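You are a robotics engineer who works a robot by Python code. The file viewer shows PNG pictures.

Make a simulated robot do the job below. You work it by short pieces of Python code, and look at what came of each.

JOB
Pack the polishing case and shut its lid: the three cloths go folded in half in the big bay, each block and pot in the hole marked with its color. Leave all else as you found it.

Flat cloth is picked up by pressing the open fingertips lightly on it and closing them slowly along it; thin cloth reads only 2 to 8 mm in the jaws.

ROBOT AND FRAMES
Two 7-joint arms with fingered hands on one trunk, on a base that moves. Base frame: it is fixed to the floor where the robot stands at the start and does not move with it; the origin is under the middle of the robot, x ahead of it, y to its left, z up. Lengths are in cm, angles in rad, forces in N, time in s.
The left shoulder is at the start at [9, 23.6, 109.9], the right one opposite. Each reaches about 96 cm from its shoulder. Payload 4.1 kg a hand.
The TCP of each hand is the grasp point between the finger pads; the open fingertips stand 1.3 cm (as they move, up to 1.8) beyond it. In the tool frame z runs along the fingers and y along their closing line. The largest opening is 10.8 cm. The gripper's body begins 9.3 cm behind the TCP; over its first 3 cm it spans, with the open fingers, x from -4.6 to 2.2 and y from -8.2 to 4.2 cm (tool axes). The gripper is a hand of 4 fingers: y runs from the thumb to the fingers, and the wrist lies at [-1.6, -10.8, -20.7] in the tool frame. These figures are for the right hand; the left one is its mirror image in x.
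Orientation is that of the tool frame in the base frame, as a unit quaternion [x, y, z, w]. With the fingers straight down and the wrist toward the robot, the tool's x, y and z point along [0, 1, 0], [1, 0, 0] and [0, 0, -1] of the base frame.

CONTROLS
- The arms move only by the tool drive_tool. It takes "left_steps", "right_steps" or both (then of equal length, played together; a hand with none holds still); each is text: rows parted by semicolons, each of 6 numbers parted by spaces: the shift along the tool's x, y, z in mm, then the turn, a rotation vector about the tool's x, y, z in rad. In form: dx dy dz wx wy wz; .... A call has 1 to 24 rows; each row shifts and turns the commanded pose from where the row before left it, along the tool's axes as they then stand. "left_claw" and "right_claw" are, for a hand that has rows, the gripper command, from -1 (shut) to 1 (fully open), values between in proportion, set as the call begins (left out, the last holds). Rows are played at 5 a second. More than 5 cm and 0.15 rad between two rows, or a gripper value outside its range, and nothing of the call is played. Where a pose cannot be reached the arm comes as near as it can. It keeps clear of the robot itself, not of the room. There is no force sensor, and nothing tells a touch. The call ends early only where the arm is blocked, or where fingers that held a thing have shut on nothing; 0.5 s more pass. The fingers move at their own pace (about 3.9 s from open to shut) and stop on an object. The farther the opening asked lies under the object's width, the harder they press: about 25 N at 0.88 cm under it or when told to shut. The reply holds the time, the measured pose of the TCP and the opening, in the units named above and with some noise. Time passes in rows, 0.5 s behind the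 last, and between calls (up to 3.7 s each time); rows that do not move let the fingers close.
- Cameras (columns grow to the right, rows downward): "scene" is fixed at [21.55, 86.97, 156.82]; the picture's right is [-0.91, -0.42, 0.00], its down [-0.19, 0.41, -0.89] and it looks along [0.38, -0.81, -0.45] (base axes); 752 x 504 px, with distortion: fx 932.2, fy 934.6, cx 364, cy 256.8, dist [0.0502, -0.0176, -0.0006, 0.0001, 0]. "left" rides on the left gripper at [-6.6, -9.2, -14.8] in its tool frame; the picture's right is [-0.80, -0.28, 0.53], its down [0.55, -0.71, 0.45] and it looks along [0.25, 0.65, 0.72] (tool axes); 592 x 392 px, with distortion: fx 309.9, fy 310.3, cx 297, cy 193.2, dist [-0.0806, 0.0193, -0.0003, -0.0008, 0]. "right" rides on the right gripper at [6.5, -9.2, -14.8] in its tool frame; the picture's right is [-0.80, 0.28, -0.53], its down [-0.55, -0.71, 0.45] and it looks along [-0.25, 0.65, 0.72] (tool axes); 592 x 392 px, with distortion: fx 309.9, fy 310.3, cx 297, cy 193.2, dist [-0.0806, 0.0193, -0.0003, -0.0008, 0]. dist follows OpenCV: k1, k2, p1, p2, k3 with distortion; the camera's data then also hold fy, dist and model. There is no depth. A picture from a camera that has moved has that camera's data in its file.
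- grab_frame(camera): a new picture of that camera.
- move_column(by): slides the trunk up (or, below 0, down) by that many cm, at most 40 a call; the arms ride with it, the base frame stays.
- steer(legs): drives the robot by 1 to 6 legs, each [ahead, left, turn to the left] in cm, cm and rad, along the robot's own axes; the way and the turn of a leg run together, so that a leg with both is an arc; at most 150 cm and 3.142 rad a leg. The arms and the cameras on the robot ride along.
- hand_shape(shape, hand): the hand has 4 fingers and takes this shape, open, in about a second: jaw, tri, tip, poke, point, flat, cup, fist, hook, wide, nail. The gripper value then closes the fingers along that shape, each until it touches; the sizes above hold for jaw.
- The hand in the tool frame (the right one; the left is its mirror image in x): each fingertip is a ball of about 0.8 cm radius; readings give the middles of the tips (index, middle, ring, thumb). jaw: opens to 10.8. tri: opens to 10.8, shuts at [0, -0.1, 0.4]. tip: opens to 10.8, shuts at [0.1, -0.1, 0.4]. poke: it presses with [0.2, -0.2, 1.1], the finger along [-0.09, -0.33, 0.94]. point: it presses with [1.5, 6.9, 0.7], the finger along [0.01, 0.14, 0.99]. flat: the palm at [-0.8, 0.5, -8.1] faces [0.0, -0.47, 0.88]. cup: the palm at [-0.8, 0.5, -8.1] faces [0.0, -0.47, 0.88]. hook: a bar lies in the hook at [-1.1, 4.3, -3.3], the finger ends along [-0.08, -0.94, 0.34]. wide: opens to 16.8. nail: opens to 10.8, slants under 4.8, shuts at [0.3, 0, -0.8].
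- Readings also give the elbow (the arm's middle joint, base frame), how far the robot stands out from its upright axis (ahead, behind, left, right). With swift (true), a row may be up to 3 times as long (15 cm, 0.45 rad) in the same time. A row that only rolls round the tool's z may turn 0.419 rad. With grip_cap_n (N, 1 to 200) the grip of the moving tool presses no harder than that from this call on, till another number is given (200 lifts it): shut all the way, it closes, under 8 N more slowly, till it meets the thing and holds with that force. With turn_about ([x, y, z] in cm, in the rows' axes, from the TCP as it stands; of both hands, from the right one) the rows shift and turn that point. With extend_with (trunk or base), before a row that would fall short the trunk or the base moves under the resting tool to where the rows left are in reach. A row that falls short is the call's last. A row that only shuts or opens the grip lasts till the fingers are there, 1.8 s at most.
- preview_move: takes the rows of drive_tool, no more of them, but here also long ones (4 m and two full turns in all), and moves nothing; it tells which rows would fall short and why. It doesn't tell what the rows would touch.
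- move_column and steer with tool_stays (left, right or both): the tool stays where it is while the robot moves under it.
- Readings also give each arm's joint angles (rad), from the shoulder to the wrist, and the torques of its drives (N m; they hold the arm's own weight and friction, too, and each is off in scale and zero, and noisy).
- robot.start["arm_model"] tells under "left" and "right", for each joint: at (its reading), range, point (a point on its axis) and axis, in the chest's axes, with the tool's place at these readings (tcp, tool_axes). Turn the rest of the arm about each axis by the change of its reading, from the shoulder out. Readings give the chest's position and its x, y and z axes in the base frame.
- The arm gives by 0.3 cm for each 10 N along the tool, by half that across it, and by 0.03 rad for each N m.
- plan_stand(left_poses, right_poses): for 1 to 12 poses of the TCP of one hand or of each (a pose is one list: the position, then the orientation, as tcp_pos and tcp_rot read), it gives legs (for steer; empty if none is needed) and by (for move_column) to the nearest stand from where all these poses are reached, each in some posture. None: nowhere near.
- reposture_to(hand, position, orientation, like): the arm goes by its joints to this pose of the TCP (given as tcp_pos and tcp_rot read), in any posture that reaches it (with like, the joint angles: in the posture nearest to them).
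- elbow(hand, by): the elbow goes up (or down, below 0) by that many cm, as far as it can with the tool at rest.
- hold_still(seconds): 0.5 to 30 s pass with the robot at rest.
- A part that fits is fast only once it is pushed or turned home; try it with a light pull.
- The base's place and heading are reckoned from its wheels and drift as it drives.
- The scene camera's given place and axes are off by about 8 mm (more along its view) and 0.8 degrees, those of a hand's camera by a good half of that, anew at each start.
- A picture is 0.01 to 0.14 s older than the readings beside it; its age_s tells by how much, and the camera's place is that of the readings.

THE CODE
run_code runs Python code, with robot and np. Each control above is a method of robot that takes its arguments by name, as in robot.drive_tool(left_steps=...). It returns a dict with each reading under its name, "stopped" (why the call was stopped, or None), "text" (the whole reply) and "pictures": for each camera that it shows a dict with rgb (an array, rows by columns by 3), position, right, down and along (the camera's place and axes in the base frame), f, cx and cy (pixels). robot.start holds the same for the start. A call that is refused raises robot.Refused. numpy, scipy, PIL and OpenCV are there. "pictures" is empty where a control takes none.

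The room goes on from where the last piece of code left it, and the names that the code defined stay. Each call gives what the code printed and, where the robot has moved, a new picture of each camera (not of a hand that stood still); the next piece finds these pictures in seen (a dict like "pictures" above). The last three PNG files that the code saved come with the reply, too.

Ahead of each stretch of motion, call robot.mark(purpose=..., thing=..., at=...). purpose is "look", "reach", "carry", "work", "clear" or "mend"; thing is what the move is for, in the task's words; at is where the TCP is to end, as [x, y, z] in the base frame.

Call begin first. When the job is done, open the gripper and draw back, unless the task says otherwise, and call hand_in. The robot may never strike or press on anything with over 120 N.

Request:
begin()

```text
The code runs in /workdir/runs/start0.
clock: 0.0
left_tcp_pos: [60.36, 27.87, 107.2]
left_tcp_rot: [0.707, 0.707, -0.001, -0.001]
left_width: 10.76
left_shape: jaw
left_fingertips: [[-0.87, 6.13, 0.43], [1.05, 6.16, 0.39], [2.82, 6.22, -0.05], [0.73, -6.03, 0.22]]
left_joint angles: [1.131, 1.218, -0.552, 2.189, 1.244, -1.712, 1.082]
left_joint torques: [20.04, 11.27, 10.14, -1.04, -1.81, 0.28, 0.11]
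left_elbow: [32.3, 54.0, 110.9]
right_tcp_pos: [60.98, -29.19, 113.04]
right_tcp_rot: [0.707, 0.707, 0.001, -0.002]
right_width: 10.79
right_shape: jaw
right_fingertips: [[0.88, 6.08, 0.41], [-0.97, 6.16, 0.39], [-2.78, 6.21, -0.06], [-0.76, -6.17, 0.22]]
right_joint angles: [1.356, 1.276, -0.6, 1.681, -1.787, 1.676, -2.492]
right_joint torques: [18.41, 7.77, 8.22, -2.06, 0.35, -0.81, 0.13]
right_elbow: [32.1, -53.5, 117.1]
trunk travel left (down, up): [-59.3, 34.7]
robot x, y, heading: [0.4, -0.1, 0.002]
stands out: [69.0, 29.0, 62.0, 62.0]
chest position: [0.44, -0.01, 108.64]
chest axes: [[1.0, 0.0, -0.004], [0.0, 1.0, 0.0001], [0.004, -0.0001, 1.0]]
at 0 s; pictures: scene, right, left
```

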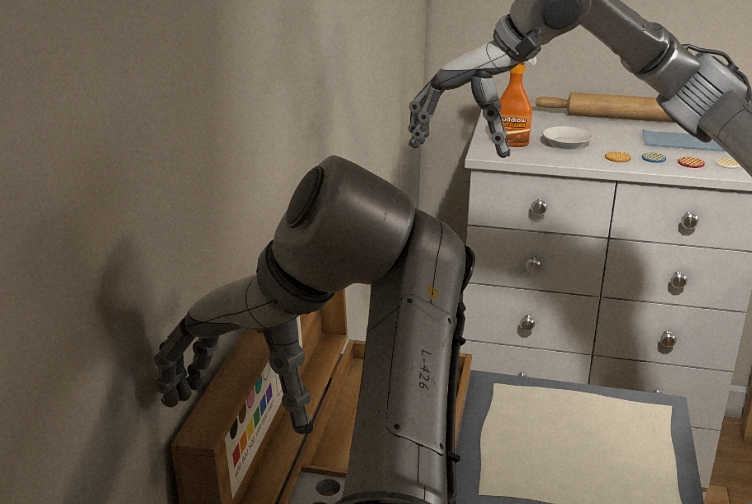

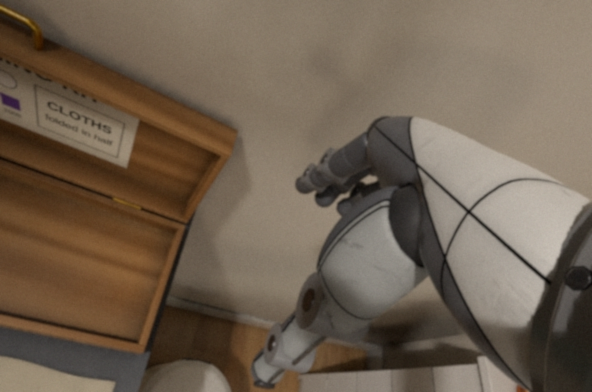

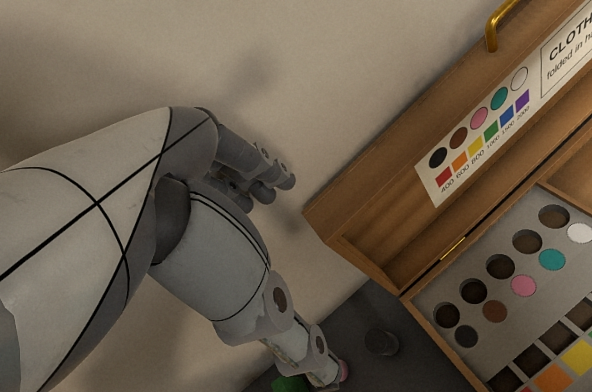

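```python
import numpy as np, cv2, json
from PIL import Image
from scipy.spatial.transform import Rotation as R
st=robot.start
print(st.keys())
for k,v in st.items():
    if k not in('pictures','text'): print(k, v)
for c,p in st['pictures'].items():
    print(c,{k:(v if k!='rgb' else v.shape) for k,v in p.items()})
def save(p,name,s=2,box=None):
    im=p['rgb'] if isinstance(p,dict) else p
    if box: im=im[box[1]:box[3],box[0]:box[2]]
    im=cv2.resize(np.asarray(im,dtype=np.uint8),None,fx=s,fy=s,interpolation=cv2.INTER_CUBIC)
    Image.fromarray(im).save(name)
for c,p in st['pictures'].items(): save(p,c+'0.png',2)
```

```text
dict_keys(['stopped', 'text', 'clock', 'left_tcp_pos', 'left_tcp_rot', 'left_width', 'left_shape', 'left_fingertips', 'left_joint angles', 'left_joint torques', 'left_elbow', 'right_tcp_pos', 'right_tcp_rot', 'right_width', 'right_shape', 'right_fingertips', 'right_joint angles', 'right_joint torques', 'right_elbow', 'trunk travel left (down, up)', 'robot x, y, heading', 'stands out', 'chest position', 'chest axes', 'pictures', 'arm_model'])
stopped None
clock 0.0
left_tcp_pos [60.36, 27.87, 107.2]
left_tcp_rot [0.707, 0.707, -0.001, -0.001]
left_width 10.76
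left_shape jaw
left_fingertips [[-0.87, 6.13, 0.43], [1.05, 6.16, 0.39], [2.82, 6.22, -0.05], [0.73, -6.03, 0.22]]
left_joint angles [1.131, 1.218, -0.552, 2.189, 1.244, -1.712, 1.082]
left_joint torques [20.04, 11.27, 10.14, -1.04, -1.81, 0.28, 0.11]
left_elbow [32.3, 54.0, 110.9]
right_tcp_pos [60.98, -29.19, 113.04]
right_tcp_rot [0.707, 0.707, 0.001, -0.002]
right_width 10.79
right_shape jaw
right_fingertips [[0.88, 6.08, 0.41], [-0.97, 6.16, 0.39], [-2.78, 6.21, -0.06], [-0.76, -6.17, 0.22]]
right_joint angles [1.356, 1.276, -0.6, 1.681, -1.787, 1.676, -2.492]
right_joint torques [18.41, 7.77, 8.22, -2.06, 0.35, -0.81, 0.13]
right_elbow [32.1, -53.5, 117.1]
trunk travel left (down, up) [-59.3, 34.7]
robot x, y, heading [0.4, -0.1, 0.002]
stands out [69.0, 29.0, 62.0, 62.0]
chest position [0.44, -0.01, 108.64]
chest axes [[1.0, 0.0, -0.004], [0.0, 1.0, 0.0001], [0.004, -0.0001, 1.0]]
arm_model {'left': {'at': [1.13045, 1.21841, -0.551, 2.18864, 1.24407, -1.71269, 1.08245], 'range': [[-1.15192, 2.96706], [-0.40143, 2.56563], [-2.56563, 2.56563], [0.03491, 2.51327], [-2.86234, 2.86234], [-2.00713, 2.00713], [-3.00197, 3.00197]], 'point': [[6.56, 16.58, 0.06], [8.53, 23.57, 1.25], [14.84, 33.16, 1.14], [31.88, 54.05, 2.36], [37.63, 46.08, 7.37], [48.57, 29.51, 19.7], [51.9, 29.51, 15.33]], 'axis': [[0.0012, -0.9554, -0.2954], [0.4227, -0.2673, 0.866], [-0.5492, -0.8356, 0.0102], [0.3928, -0.2689, -0.8794], [-0.2831, 0.8745, -0.3939], [-0.7026, -0.4686, -0.5354], [-0.6062, 0.0002, 0.7953]], 'slides': [False, False, False, False, False, False, False], 'tcp': [59.5, 27.89, -0.93], 'tool_axes': [[0.0006, 1.0, 0.0001], [1.0, -0.0006, 0.0055], [0.0055, 0.0001, -1.0]]}, 'right': {'at': [1.35577, 1.27566, -0.60022, 1.68093, -1.78687, 1.67482, -2.49303], 'range': [[-1.15192, 2.96706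], [-0.40143, 2.56563], [-2.56563, 2.56563], [0.03491, 2.51327], [-2.86234, 2.86234], [-2.00713, 2.00713], [-3.00197, 3.00197]], 'point': [[6.56, -16.56, 0.06], [8.68, -23.41, 1.7], [14.97, -32.9, 3.23], [31.62, -53.44, 8.62], [39.54, -49.53, 15.22], [49.13, -30.88, 25.55], [52.47, -30.86, 21.17]], 'axis': [[-0.0012, -0.9553, 0.2956], [-0.2097, -0.2888, -0.9341], [0.5471, -0.8265, 0.1327], [-0.5503, -0.2357, 0.801], [0.5668, 0.599, 0.5656], [-0.4809, 0.798, -0.3633], [0.6065, 0.0036, -0.7951]], 'slides': [False, False, False, False, False, False, False], 'tcp': [60.07, -29.17, 4.92], 'tool_axes': [[-0.0008, 1.0, 0.0039], [1.0, 0.0008, 0.0059], [0.0059, 0.0039, -1.0]]}}
scene {'position': array([ 21.55,  86.97, 156.82]), 'right': array([-0.9069, -0.4214,  0.    ]), 'down': array([-0.1882,  0.405 , -0.8947]), 'along': array([ 0.377 , -0.8114, -0.4466]), 'f': 932.2, 'cx': 364.0, 'cy': 256.8, 'fy': 934.6, 'dist': array([ 0.0502, -0.0176, -0.0006,  0.0001,  0.    ]), 'model': 'radial', 'age_s': 0.035, 'rgb': (504, 752, 3)}
right {'position': array([ 51.77, -22.71, 127.78]), 'right': array([ 0.2836, -0.7998,  0.529 ]), 'down': array([-0.7064, -0.5473, -0.4488]), 'along': array([ 0.6485, -0.2464, -0.7202]), 'f': 309.9, 'cx': 297.0, 'cy': 193.2, 'fy': 310.3, 'dist': array([-0.0806,  0.0193, -0.0003, -0.0008,  0.    ]), 'model': 'radial', 'age_s': 0.038, 'rgb': (392, 592, 3)}
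left {'position': array([ 51.17,  21.36, 121.99]), 'right': array([-0.285 , -0.7975, -0.5318]), 'down': array([-0.7055,  0.5501, -0.4468]), 'along': array([ 0.6489,  0.2478, -0.7195]), 'f': 309.9, 'cx': 297.0, 'cy': 193.2, 'fy': 310.3, 'dist': array([-0.0806,  0.0193, -0.0003, -0.0008,  0.    ]), 'model': 'radial', 'age_s': 0.038, 'rgb': (392, 592, 3)}
at 0 s; pictures: scene0.png, right0.png, left0.png
```

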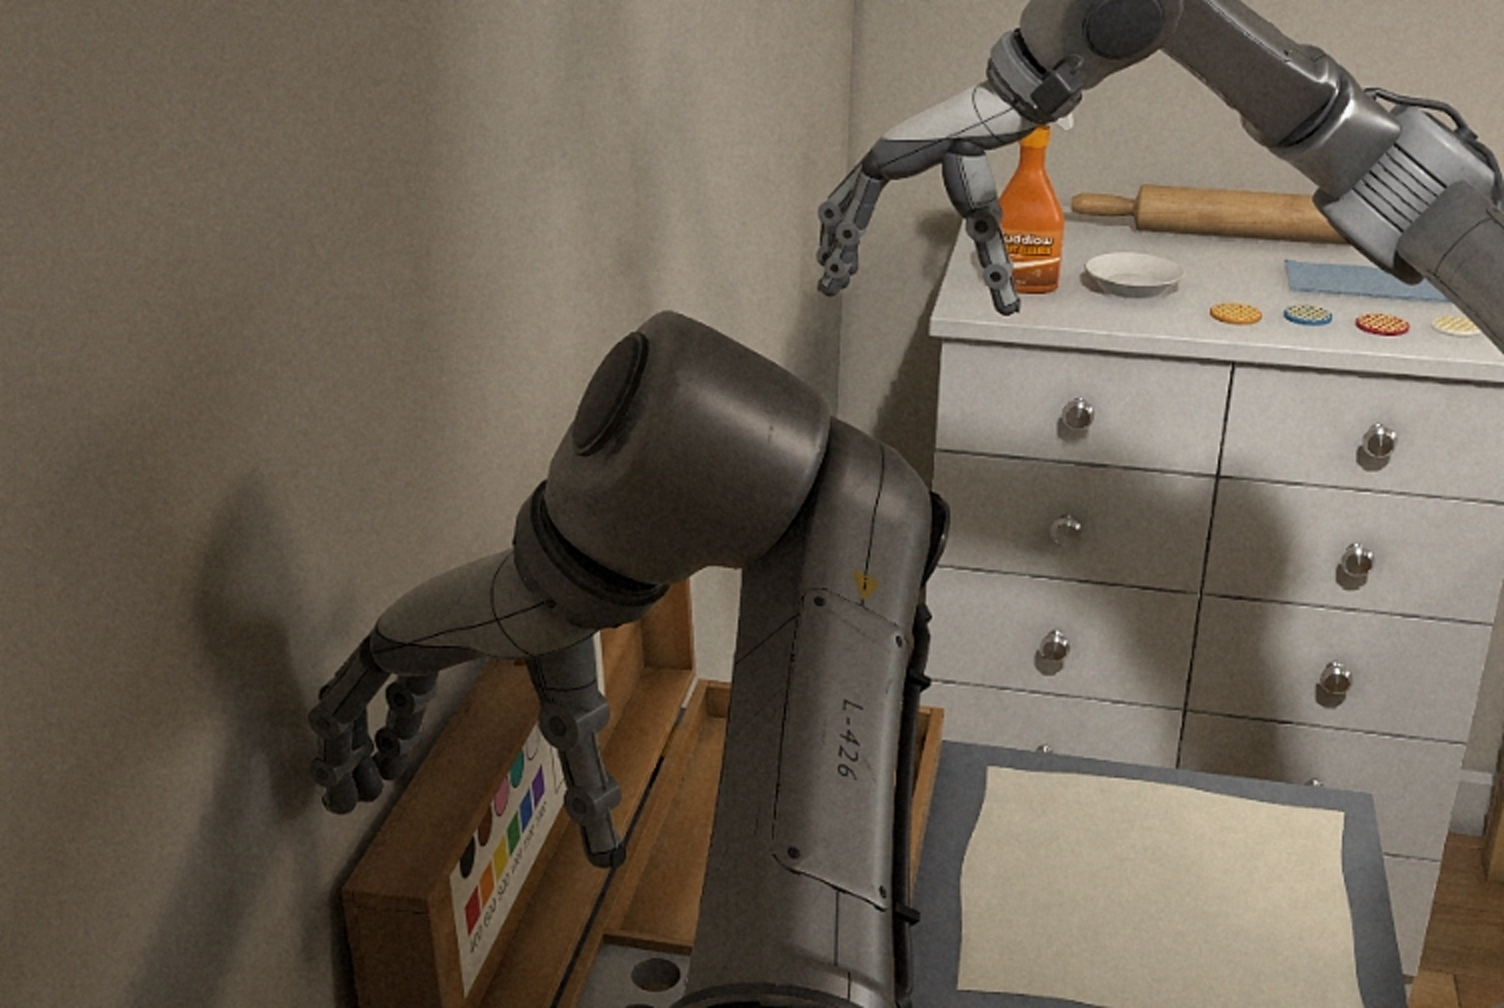

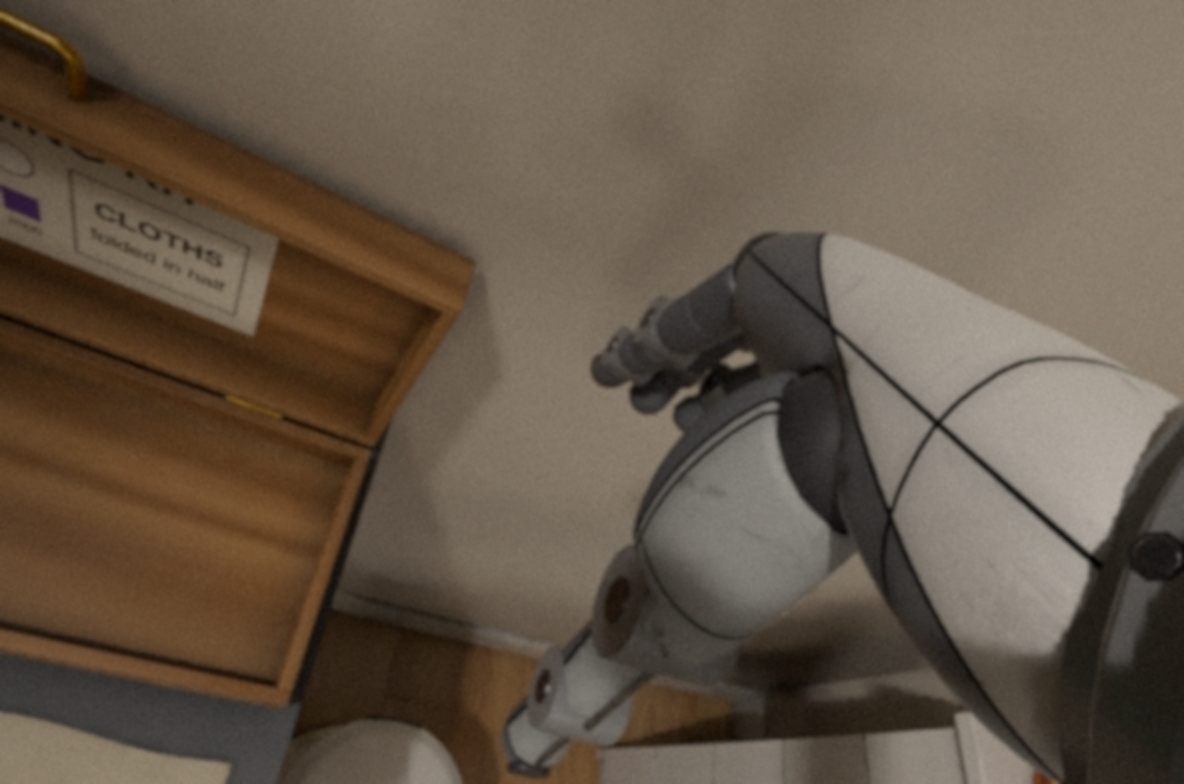

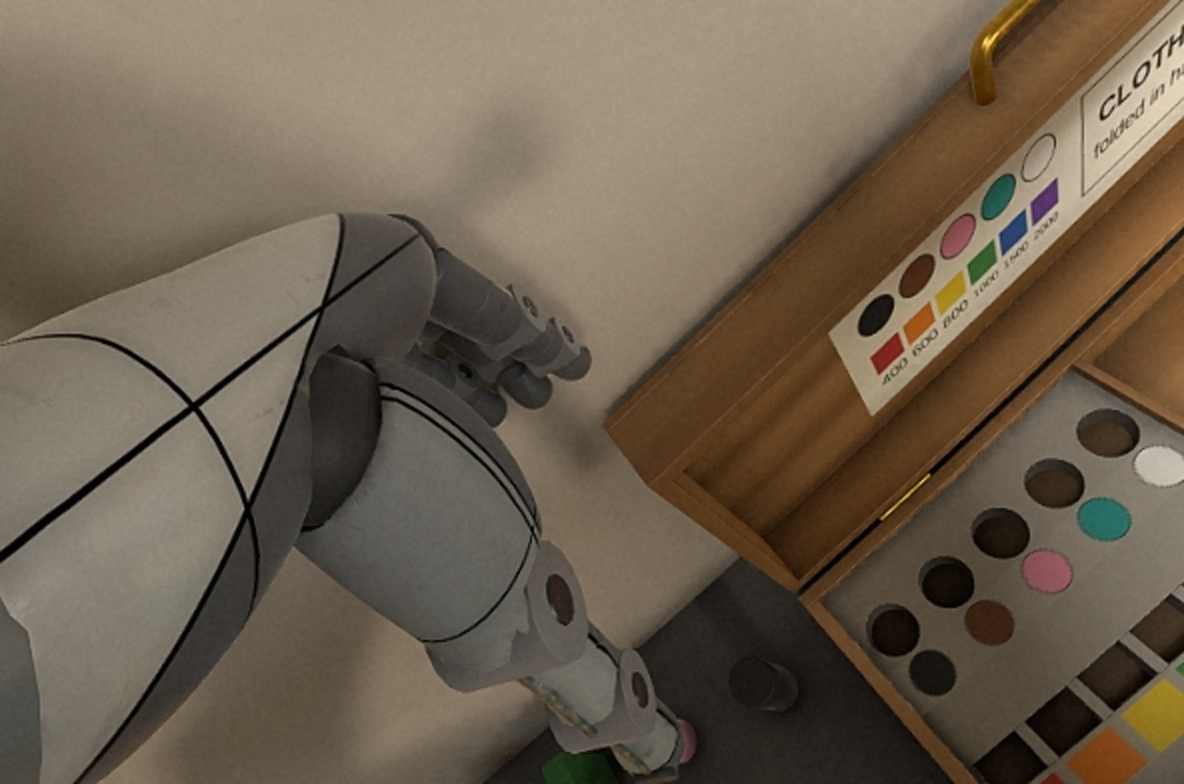

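```python
def K(p): return np.array([[p['f'],0,p['cx']],[0,p.get('fy',p['f']),p['cy']],[0,0,1.]])
def Rm(p): return np.array([p['right'],p['down'],p['along']],float)
def ray(p,u,v):
    x=cv2.undistortPointsIter(np.array([[[u,v]]],float),K(p),np.array(p['dist'],float),None,None,(3,50,1e-9))[0,0]
    d=Rm(p).T@np.array([x[0],x[1],1.]); return np.array(p['position'],float),d/np.linalg.norm(d)
def onz(p,u,v,z):
    o,d=ray(p,u,v); return o+d*(z-o[2])/d[2]
def proj(p,X):
    X=np.atleast_2d(np.array(X,float)); c=(X-np.array(p['position']))@Rm(p).T
    return cv2.projectPoints(c,np.zeros(3),np.zeros(3),K(p),np.array(p['dist'],float))[0][:,0]
def tri(obs):
    A=np.zeros((3,3));b=np.zeros(3);rs=[]
    for p,u,v in obs:
        o,d=ray(p,u,v);M=np.eye(3)-np.outer(d,d);A+=M;b+=M@o;rs.append((o,M))
    X=np.linalg.solve(A,b); return X.round(2),[round(float(np.linalg.norm(M@(X-o))),2) for o,M in rs]
S0,R0,L0=[st['pictures'][c] for c in('scene','right','left')]
print('cloth box TL',tri([(L0,541,48.5),(R0,35,85)]))
print('purple',tri([(L0,522.5,100.5),(R0,9,102),(S0,269,393)]))
print('case FR top corner',tri([(R0,145,351),(S0,471,355)]))
print('case BR top corner',tri([(R0,184,226),(S0,349,341)]))
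print('lid top L corner',tri([(L0,303,213),(S0,172,445)]))
print('pot hole5',tri([(L0,554,216),(S0,328,486)]))
print('cloth corner',tri([(R0,115,381),(S0,494,383)]))
for z in(72,76,80):
  print(z,[onz(S0,u/2,v/2,z).round(1) for u,v in[(988,767),(1343,812),(1370,793),(958,990),(1357,1005),(1400,1005)]])
```

```text
cloth box TL (array([74.21,  0.13, 93.01]), [0.23, 0.23])
purple (array([73.35,  3.13, 88.41]), [0.05, 0.51, 0.48])
case FR top corner (array([ 56.89, -27.57,  81.08]), [0.15, 0.15])
case BR top corner (array([ 74.89, -23.15,  81.11]), [0.38, 0.38])
lid top L corner (array([ 68.6 ,  29.07, 100.33]), [0.27, 0.27])
pot hole5 (array([62.92,  7.78, 81.16]), [0.23, 0.23])
cloth corner (array([ 52.75, -26.45,  77.95]), [0.14, 0.14])
72 [array([ 55.2, -34.8,  72. ]), array([ 28.7, -40.6,  72. ]), array([ 27.2, -44.1,  72. ]), array([49. , -8.7, 72. ]), array([ 24.6, -18.7,  72. ]), array([ 22. , -19.9,  72. ])]
76 [array([ 53.6, -29.1,  76. ]), array([ 28.4, -34.6,  76. ]), array([ 27. , -37.9,  76. ]), array([47.7, -4.2, 76. ]), array([ 24.5, -13.7,  76. ]), array([ 22. , -14.8,  76. ])]
80 [array([ 52. , -23.3,  80. ]), array([ 28.1, -28.6,  80. ]), array([ 26.7, -31.7,  80. ]), array([46.4,  0.3, 80. ]), array([24.3, -8.7, 80. ]), array([22. , -9.8, 80. ])]
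at 0 s; pictures: none, as the robot has not moved
```

```python
from scipy.spatial.transform import Slerp
Q0=R.from_matrix(np.array([[0,1,0],[1,0,0],[0,0,-1.]]).T)
def ori(yaw=0,pitch=0,roll=0):
    # degrees; yaw about base z; pitch>0 tips fingers back toward the robot; roll about the ahead axis
    return R.from_euler('z',yaw,degrees=True)*R.from_euler('y',pitch,degrees=True)*R.from_euler('x',roll,degrees=True)*Q0
last=st
cmd={h:(np.array(st[h+'_tcp_pos'],float),R.from_quat(st[h+'_tcp_rot'])) for h in('left','right')}
def meas(h,r=None):
    r=r or last
    return np.array(r[h+'_tcp_pos'],float),R.from_quat(r[h+'_tcp_rot'])
def rows_from(p0,r0,poses):
    out=[]
    for p,r in poses:
        d=r0.inv().apply(p-p0)*10; w=(r0.inv()*r).as_rotvec()
        out.append(np.r_[d,w]); p0,r0=p,r
    return out
def txt(rows): return '; '.join(' '.join('%.2f'%v for v in r[:3])+' '+' '.join('%.5f'%v for v in r[3:]) for r in rows)
def seg(p0,r0,p1,r1,step=4.0,astep=0.13,n=None):
    p1=np.array(p1,float)
    m=max(1,int(np.ceil(np.linalg.norm(p1-p0)/step-1e-6)),int(np.ceil((r0.inv()*r1).magnitude()/astep-1e-6)))
    if n: m=max(m,n)
    sl=Slerp([0,1],R.concatenate([r0,r1]))
    return [(p0+(p1-p0)*t,sl(t)) for t in np.arange(1,m+1)/m]
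def plan(h,wps,start=None):
    p,r=start or cmd[h]; out=[]
    for w in wps:
        p1=np.array(w[0],float); r1=w[1] if len(w)>1 and w[1] is not None else r
        kw=w[2] if len(w)>2 else {}
        out+=seg(p,r,p1,r1,**kw); p,r=p1,r1
    return out
def preview(**k):
    a={}
    n=max(len(v) for v in k.values())
    for h,ps in k.items():
        ps=ps+[ps[-1]]*(n-len(ps))
        a[h+'_steps']=txt(rows_from(*cmd[h],ps))
    r=robot.preview_move(**a); return r['text']
CAM={'left':(np.array([-6.6,-9.2,-14.8]),),'right':(np.array([6.5,-9.2,-14.8]),)}
CAMT={}
for h in('left','right'):
    p,r=meas(h,st); c=st['pictures'][h]
    CAMT[h]=(r.inv().apply(c['position']-p), r.inv().apply(Rm(c)))
    print(h,CAMT[h])
def fakecam(h,p,r):
    c=dict(st['pictures'][h]); c['position']=np.array(p)+r.apply(CAMT[h][0]); M=r.apply(CAMT[h][1]); c['right'],c['down'],c['along']=M; return c
for h,p,o in[('left',(33,45,110),ori(0,20)),('right',(33,-28,110),ori(0,20))]:
    c=fakecam(h,p,o)
    print(h,c['position'].round(1),[onz(c,u,v,77)[:2].round(0) for u,v in[(0,0),(296,0),(591,0),(0,391),(296,391),(591,391),(296,196)]])
    print(preview(**{h:plan(h,[(p,o)])}))
```

```text
left (array([ -6.51     ,  -9.2318019, -14.7639437]), array([[-0.7975    , -0.28349448,  0.53260409],
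       [ 0.5501    , -0.70423325,  0.44879396],
       [ 0.2478    ,  0.65093276,  0.71766148]]))
right (array([  6.54245968,  -9.23081989, -14.69932942]), array([[-0.79754726,  0.28284909, -0.5327896 ],
       [-0.54920157, -0.70576614,  0.44747232],
       [-0.24945183,  0.64951728,  0.71823001]]))
left [ 29.4  38.5 127. ] [array([223., 137.]), array([87., 32.]), array([48., -1.]), array([ 52., 159.]), array([21., 69.]), array([ 6., 32.]), array([49., 53.])]
every row is in reach
left fingertips at the last pose, as now bent (base frame): [[38.5, 44.1, 107.6], [38.6, 46.0, 107.6], [38.7, 47.8, 107.9], [27.1, 45.7, 111.9]]
right [ 29.4 -21.5 127. ] [array([48., 18.]), array([ 86., -15.]), array([ 221., -119.]), array([  6., -15.]), array([ 21., -51.]), array([  51., -142.]), array([ 49., -35.])]
every row is in reach
right fingertips at the last pose, as now bent (base frame): [[38.5, -27.1, 107.6], [38.6, -29.0, 107.6], [38.7, -30.8, 108.0], [27.1, -28.7, 112.0]]
at 0 s; pictures: scene
```

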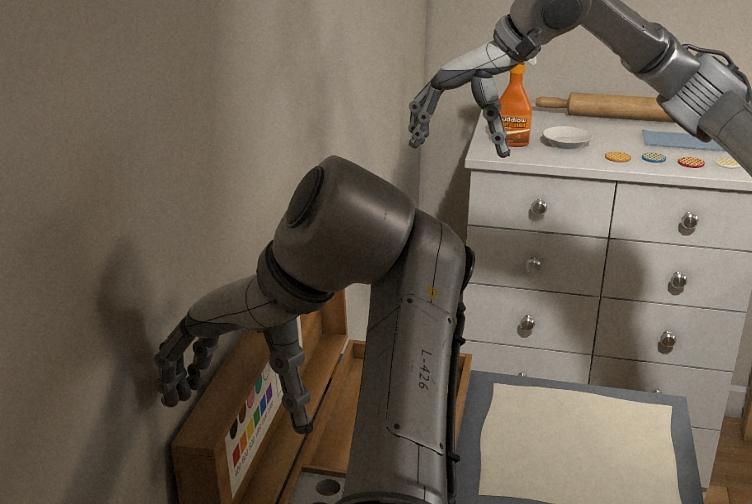

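```python
import itertools
from matplotlib.path import Path as MP
```

```text
Traceback (most recent call last):
  File "code4", line 3, in <module>
    from matplotlib.path import Path as MP
ModuleNotFoundError: No module named 'matplotlib'
at 0 s; pictures: none, as the robot has not moved
```

```python
import itertools
mask=np.ones((392,592),np.uint8)
cv2.fillPoly(mask,[np.array([(0,168),(170,105),(205,107),(298,178),(290,195),(255,215),(272,260),(345,355),(345,392),(0,392)],np.int32)],0)
MASK={'left':mask,'right':mask[:,::-1]}
def vis(h,p,o,X):
    c=fakecam(h,p,o); uv=proj(c,X); z=(X-c['position'])@c['along']
    ok=(z>0)&(uv[:,0]>=0)&(uv[:,0]<591)&(uv[:,1]>=0)&(uv[:,1]<391)
    r=np.zeros(len(X),bool); r[ok]=MASK[h][uv[ok,1].astype(int),uv[ok,0].astype(int)]>0
    return r
TH=np.radians(13.5)
def reg(a,b): 
    return np.array([[u*np.cos(TH)-v*np.sin(TH),u*np.sin(TH)+v*np.cos(TH),77] for u in np.arange(*a,3) for v in np.arange(*b,3)])
for h,X,ys in[('left',reg((19,72),(0,56)),(35,45,55)),('right',reg((19,68),(-40,12)),(-25,-35,-45))]:
    res=[]
    for x,y,z,pi,ro,ya in itertools.product((28,34,40),ys,(112,),(15,25,35),(-20,-10,0,10,20),(-30,-15,0,15,30)):
        res.append((vis(h,(x,y,z),ori(ya,pi,ro),X).mean().round(2),x,y,z,pi,ro,ya))
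    res.sort(reverse=True)
    for r in res[:10]: print(h,r)
```

```text
left (np.float64(0.93), 28, 55, 112, 15, 0, -30)
left (np.float64(0.92), 28, 55, 112, 35, -20, 30)
left (np.float64(0.91), 40, 55, 112, 25, -10, -30)
left (np.float64(0.91), 34, 55, 112, 25, -10, -30)
left (np.float64(0.91), 28, 55, 112, 35, -20, 15)
left (np.float64(0.9), 28, 45, 112, 15, 10, -30)
left (np.float64(0.9), 28, 35, 112, 25, 20, -15)
left (np.float64(0.9), 28, 35, 112, 25, 20, -30)
left (np.float64(0.89), 34, 55, 112, 35, -10, 15)
left (np.float64(0.89), 34, 55, 112, 15, -10, -30)
right (np.float64(1.0), 34, -45, 112, 15, 20, 30)
right (np.float64(0.99), 28, -45, 112, 15, 20, 30)
right (np.float64(0.98), 40, -45, 112, 15, 20, 30)
right (np.float64(0.98), 28, -35, 112, 25, 20, 0)
right (np.float64(0.98), 28, -35, 112, 15, 20, 15)
right (np.float64(0.97), 40, -35, 112, 35, 20, 0)
right (np.float64(0.97), 40, -35, 112, 25, 20, 15)
right (np.float64(0.97), 34, -35, 112, 25, 20, 15)
right (np.float64(0.97), 34, -35, 112, 15, 20, 15)
right (np.float64(0.97), 28, -25, 112, 25, 20, -15)
at 0 s; pictures: none, as the robot has not moved
```

```python
HIST=[]
def show(r,hs=('left','right')):
    for h in hs:
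        p,q=meas(h,r); cp,cq=cmd[h]
        print(h,'pos',p,'err',(p-cp).round(2),'aerr',np.degrees((q*cq.inv()).as_rotvec()).round(1),'w',r[h+'_width'],'elbow',r[h+'_elbow'],'q',r[h+'_joint angles'])
    print('t',r['clock'],'stopped',r['stopped'],'chest',r['chest position'])
def run(left=None,right=None,lc=None,rc=None,quiet=False,**kw):
    global last
    d={h:list(v) for h,v in(('left',left),('right',right)) if v}
    n=max(len(v) for v in d.values())
    for h in d: d[h]+= [d[h][-1]]*(n-len(d[h]))
    for i in range(0,n,24):
        a=dict(kw)
        for h in d:
            a[h+'_steps']=txt(rows_from(*cmd[h],d[h][i:i+24]))
        if i==0:
            if lc is not None: a['left_claw']=float(lc)
            if rc is not None: a['right_claw']=float(rc)
        r=robot.drive_tool(**a); last=r; HIST.append(r)
        for h in d: cmd[h]=d[h][i:i+24][-1]
        if r['stopped']:
            print('STOPPED',r['text']); break
    if not quiet: show(r,list(d))
    return r
def both(lw,rw):
    a=plan('left',lw); b=plan('right',rw)
    if len(lw)==1 and len(rw)==1:
        n=max(len(a),len(b)); 
        a=seg(*cmd['left'],lw[0][0],lw[0][1],n=n); b=seg(*cmd['right'],rw[0][0],rw[0][1],n=n)
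    return a,b
a,b=both([((32,45,112),ori(-15,22,0))],[((36,-32,112),ori(10,22,15))])
print(preview(left=a,right=b))
robot.mark(purpose='look',thing='blocks, pots and cloths on the table',at=[32,45,112])
r=run(a,b)
print(r['text'])
```

```text
every row is in reach
left fingertips at the last pose, as now bent (base frame): [[37.0, 42.7, 109.4], [37.6, 44.5, 109.4], [38.2, 46.2, 109.7], [26.5, 47.2, 114.1]]
right fingertips at the last pose, as now bent (base frame): [[41.2, -30.1, 109.7], [41.4, -31.9, 109.2], [41.7, -33.7, 109.1], [30.3, -33.6, 114.0]]
left pos [ 31.81  45.05 112.05] err [-0.19  0.05  0.05] aerr [-0.1 -0.5  0.1] w 10.78 elbow [-3.71, 52.9, 131.1] q [0.962, 2.375, -0.529, 2.272, 2.34, -1.353, 0.168]
right pos [ 35.9  -31.95 112.07] err [-0.1   0.05  0.07] aerr [-0.2 -0.1  0.2] w 10.79 elbow [11.8, -60.0, 121.6] q [0.785, 1.85, -0.239, 2.007, -0.988, 1.571, -2.557]
t 2.5 stopped None chest [0.03, 0.03, 108.57]
clock: 2.5
left_tcp_pos: [31.81, 45.05, 112.05]
left_tcp_rot: [0.779, 0.599, -0.114, -0.148]
left_width: 10.78
left_shape: jaw
left_fingertips: [[-0.87, 6.13, 0.43], [1.05, 6.16, 0.39], [2.82, 6.22, -0.05], [0.73, -6.03, 0.22]]
left_joint angles: [0.962, 2.375, -0.529, 2.272, 2.34, -1.353, 0.168]
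left_joint torques: [2.38, 8.82, 8.08, -6.89, -1.24, 0.32, 0.14]
left_elbow: [-3.71, 52.9, 131.1]
right_tcp_pos: [35.9, -31.95, 112.07]
right_tcp_rot: [0.644, 0.731, -0.064, -0.218]
right_width: 10.79
right_shape: jaw
right_fingertips: [[0.88, 6.08, 0.41], [-0.97, 6.16, 0.39], [-2.78, 6.21, -0.06], [-0.76, -6.17, 0.22]]
right_joint angles: [0.785, 1.85, -0.239, 2.007, -0.988, 1.571, -2.557]
right_joint torques: [7.71, 11.86, 7.1, -4.61, 1.11, -0.75, 0.05]
right_elbow: [11.8, -60.0, 121.6]
left joints allow a turn about the tool's z of: [1.571, -2.269]
right joints allow a turn about the tool's z of: [2.094, -0.175]
trunk travel left (down, up): [-59.3, 34.7]
robot x, y, heading: [0.39, -0.1, 0.002]
stands out: [45.0, 29.0, 61.0, 68.0]
chest position: [0.03, 0.03, 108.57]
chest axes: [[1.0, 0.0004, -0.0004], [-0.0004, 1.0, -0.0003], [0.0004, 0.0003, 1.0]]
at 2 s; pictures: scene, right, left
```

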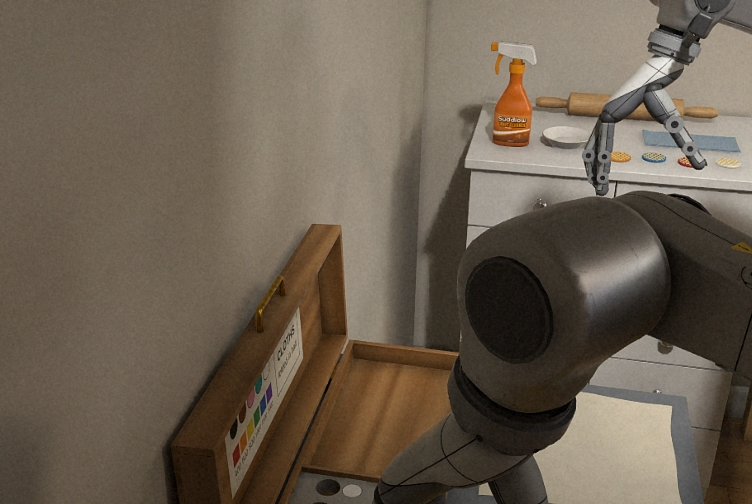

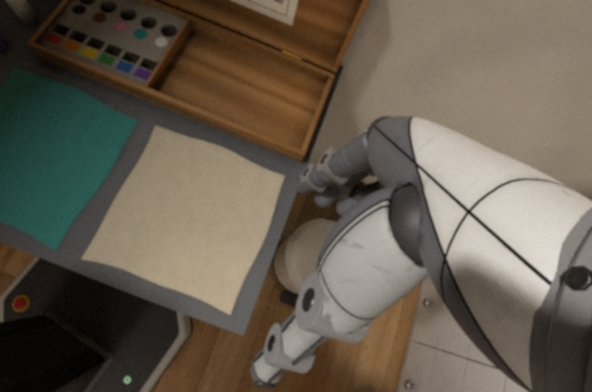

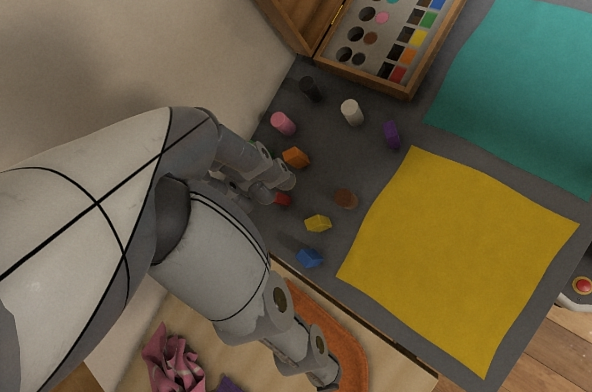

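```python
S1,R1,L1=seen['scene'],seen['right'],seen['left']
def gam(im,g=0.7): return (255*(np.asarray(im)/255.)**g).astype(np.uint8)
save(gam(L1['rgb']),'l1.png',4,(230,0,490,290))
save(gam(R1['rgb']),'r1.png',3,(0,0,380,340))
def top(p,z,xr,yr,s=10,h=None):
    xs=np.arange(xr[1],xr[0],-1/s); ys=np.arange(yr[1],yr[0],-1/s)
    Y,X=np.meshgrid(ys,xs); P=np.c_[X.ravel(),Y.ravel(),np.full(X.size,z)]
    c=(P-np.array(p['position']))@Rm(p).T
    x=c[:,0]/c[:,2];y=c[:,1]/c[:,2];r2=x*x+y*y;k1,k2,p1,p2,k3=p['dist']
    f=1+k1*r2+k2*r2*r2
    u=(x*f+2*p1*x*y+p2*(r2+2*x*x))*p['f']+p['cx']; v=(y*f+p1*(r2+2*y*y)+2*p2*x*y)*p['fy']+p['cy']
    bad=(c[:,2]<=0)|(r2>2.5); u[bad]=-10
    im=cv2.remap(gam(p['rgb']),u.reshape(X.shape).astype(np.float32),v.reshape(X.shape).astype(np.float32),cv2.INTER_CUBIC)
    return im
def grid(im,xr,yr,s,g=10):
    im=im.copy(); ov=im.copy()
    for x in np.arange(np.ceil(xr[0]/g)*g,xr[1],g):
        v=int(round((xr[1]-x)*s)); cv2.line(ov,(0,v),(im.shape[1],v),(255,255,255),1); cv2.putText(im,'%g'%x,(2,v-2),0,0.45,(0,255,0),1); cv2.putText(ov,'%g'%x,(2,v-2),0,0.45,(0,255,0),1)
    for y in np.arange(np.ceil(yr[0]/g)*g,yr[1],g):
        u=int(round((yr[1]-y)*s)); cv2.line(ov,(u,0),(u,im.shape[0]),(255,255,255),1); cv2.putText(im,'%g'%y,(u+2,12),0,0.45,(0,255,0),1); cv2.putText(ov,'%g'%y,(u+2,12),0,0.45,(0,255,0),1)
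    return cv2.addWeighted(im,0.7,ov,0.3,0)
xr,yr=(0,80),(-45,75)
A=top(L1,77.5,xr,yr);B=top(R1,77.5,xr,yr)
C=A.copy(); C[:,650:]=B[:,650:]
Image.fromarray(grid(C,xr,yr,10)).save('top.png')
```

```text
at 2 s; pictures: l1.png, r1.png, top.png
```

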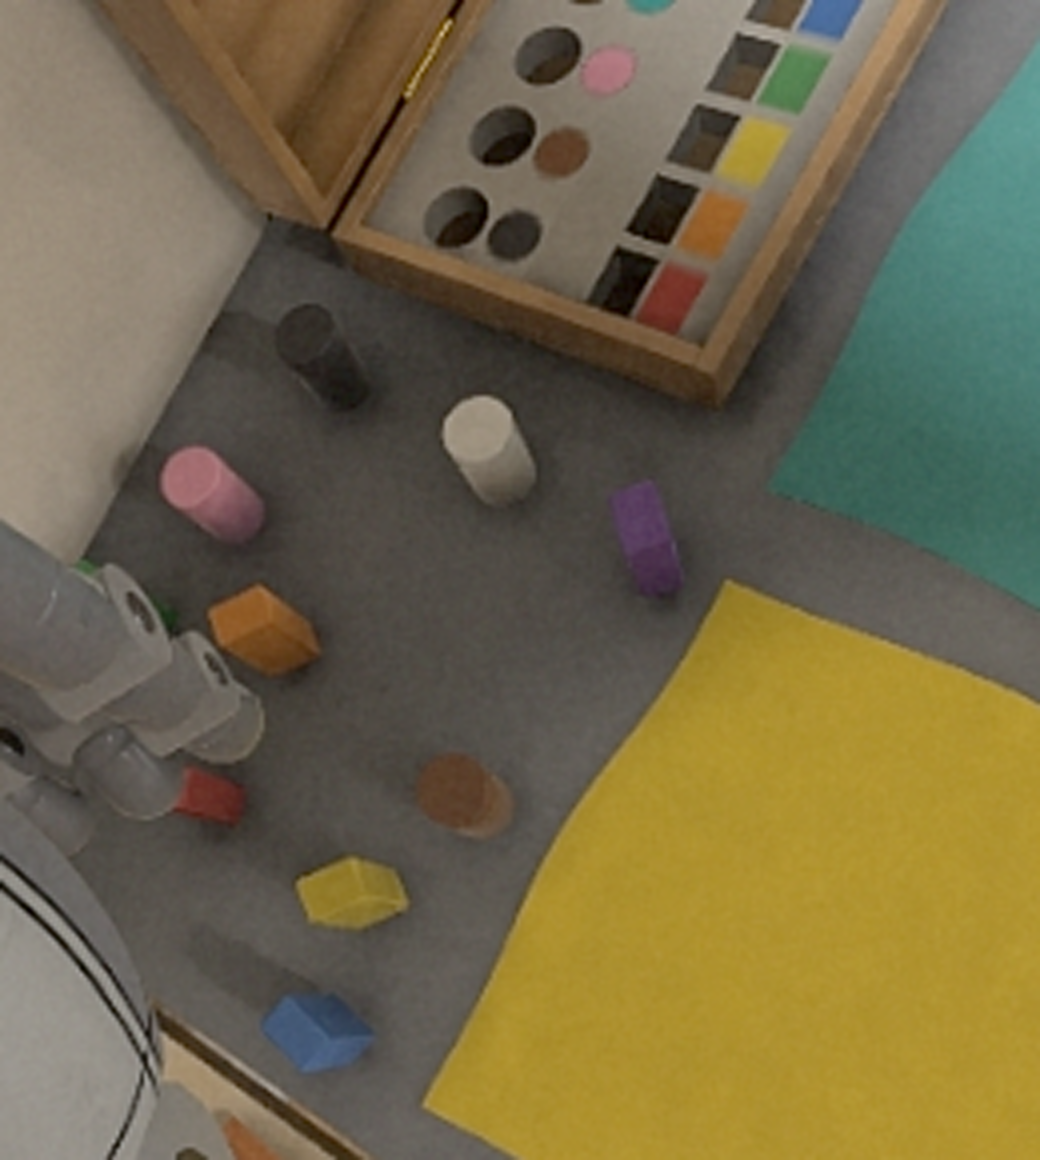

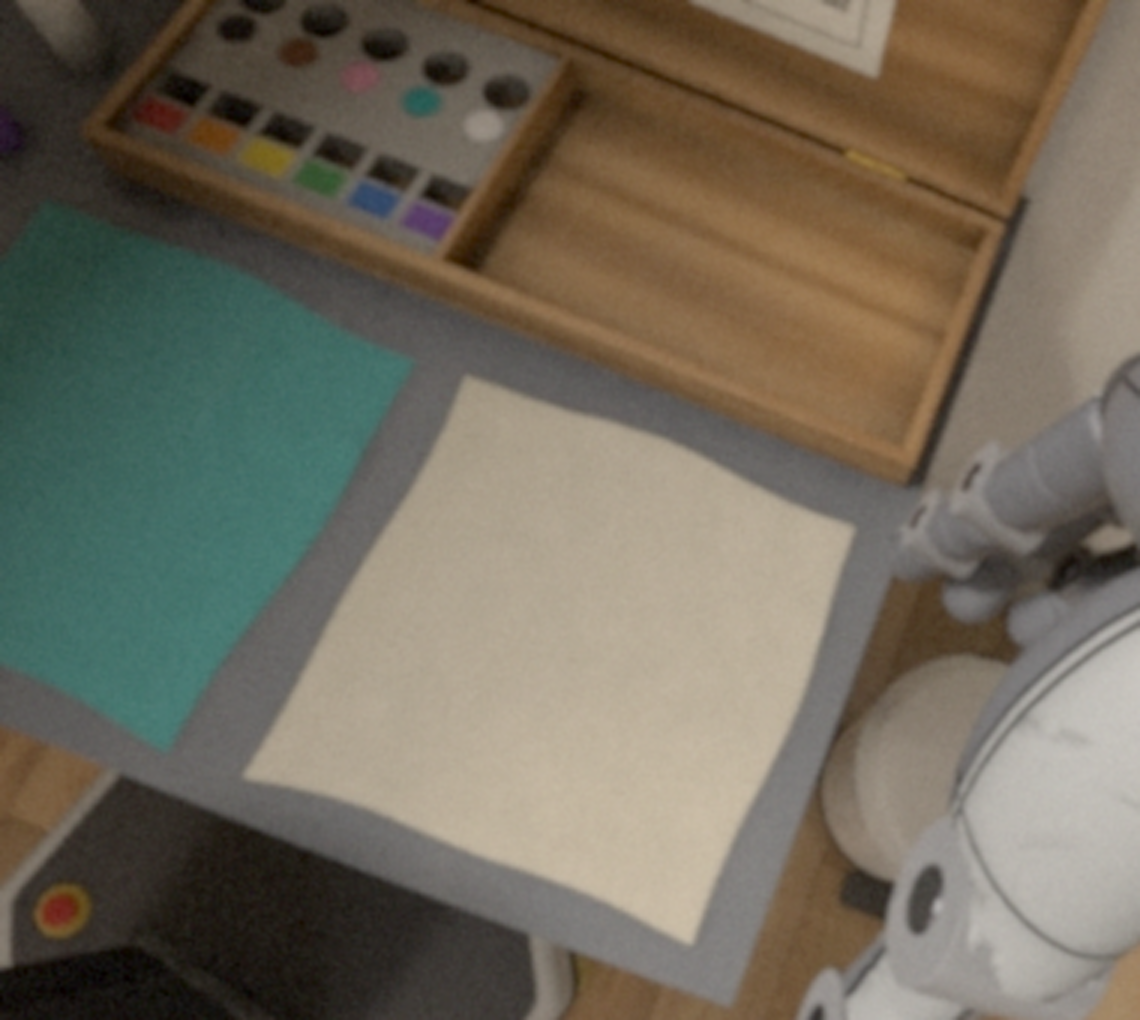

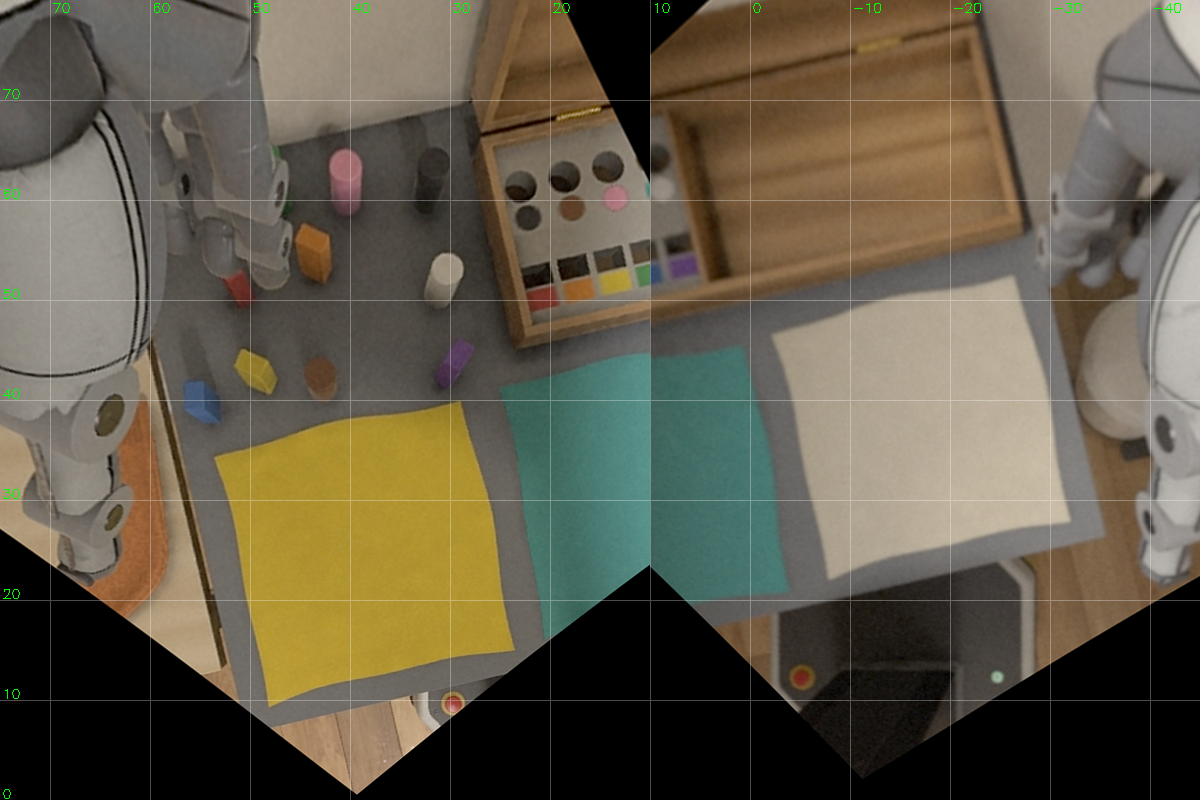

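```python
def snap(c,n=4):
    ps=[robot.grab_frame(camera=c)['pictures'][c] for _ in range(n)]
    p=dict(ps[-1]); p['rgb']=np.mean([q['rgb'].astype(float) for q in ps],0)
    for k in('position','right','down','along'): p[k]=np.mean([q[k] for q in ps],0)
    return p
r=robot.grab_frame(camera='left'); print(r['text']); print(r.keys())
L1=snap('left'); R1=snap('right'); S1=snap('scene',2)
def crop(p,box,s,name,g=0.7,tick=10,pts=None):
    im=gam(np.clip(p['rgb'],0,255),g)[box[1]:box[3],box[0]:box[2]]
    im=cv2.resize(im,None,fx=s,fy=s,interpolation=cv2.INTER_CUBIC).copy()
    for u in range(-(-box[0]//tick)*tick,box[2],tick):
        x=int((u-box[0]+.5)*s); cv2.line(im,(x,0),(x,6),(0,255,0),1)
        if u%(2*tick)==0: cv2.putText(im,str(u),(x-12,18),0,0.4,(0,255,0),1)
    for v in range(-(-box[1]//tick)*tick,box[3],tick):
        y=int((v-box[1]+.5)*s); cv2.line(im,(0,y),(6,y),(0,255,0),1)
        if v%(2*tick)==0: cv2.putText(im,str(v),(8,y+4),0,0.4,(0,255,0),1)
    if pts is not None:
        for u,v in pts:
            if np.isfinite(u) and abs(u)<5000 and abs(v)<5000: cv2.circle(im,(int(round((u-box[0]+.5)*s-.5)),int(round((v-box[1]+.5)*s-.5))),2,(0,255,255),-1)
    if name: Image.fromarray(im).save(name)
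    return im
crop(L1,(290,0,480,130),7,'a.png'); crop(L0,(380,160,592,392),5,'b.png'); crop(L0,(230,300,420,392),6,'c.png')
```

```text
taken
dict_keys(['stopped', 'text', 'taken', 'pictures'])
at 2 s; pictures: a.png, b.png, c.png
```

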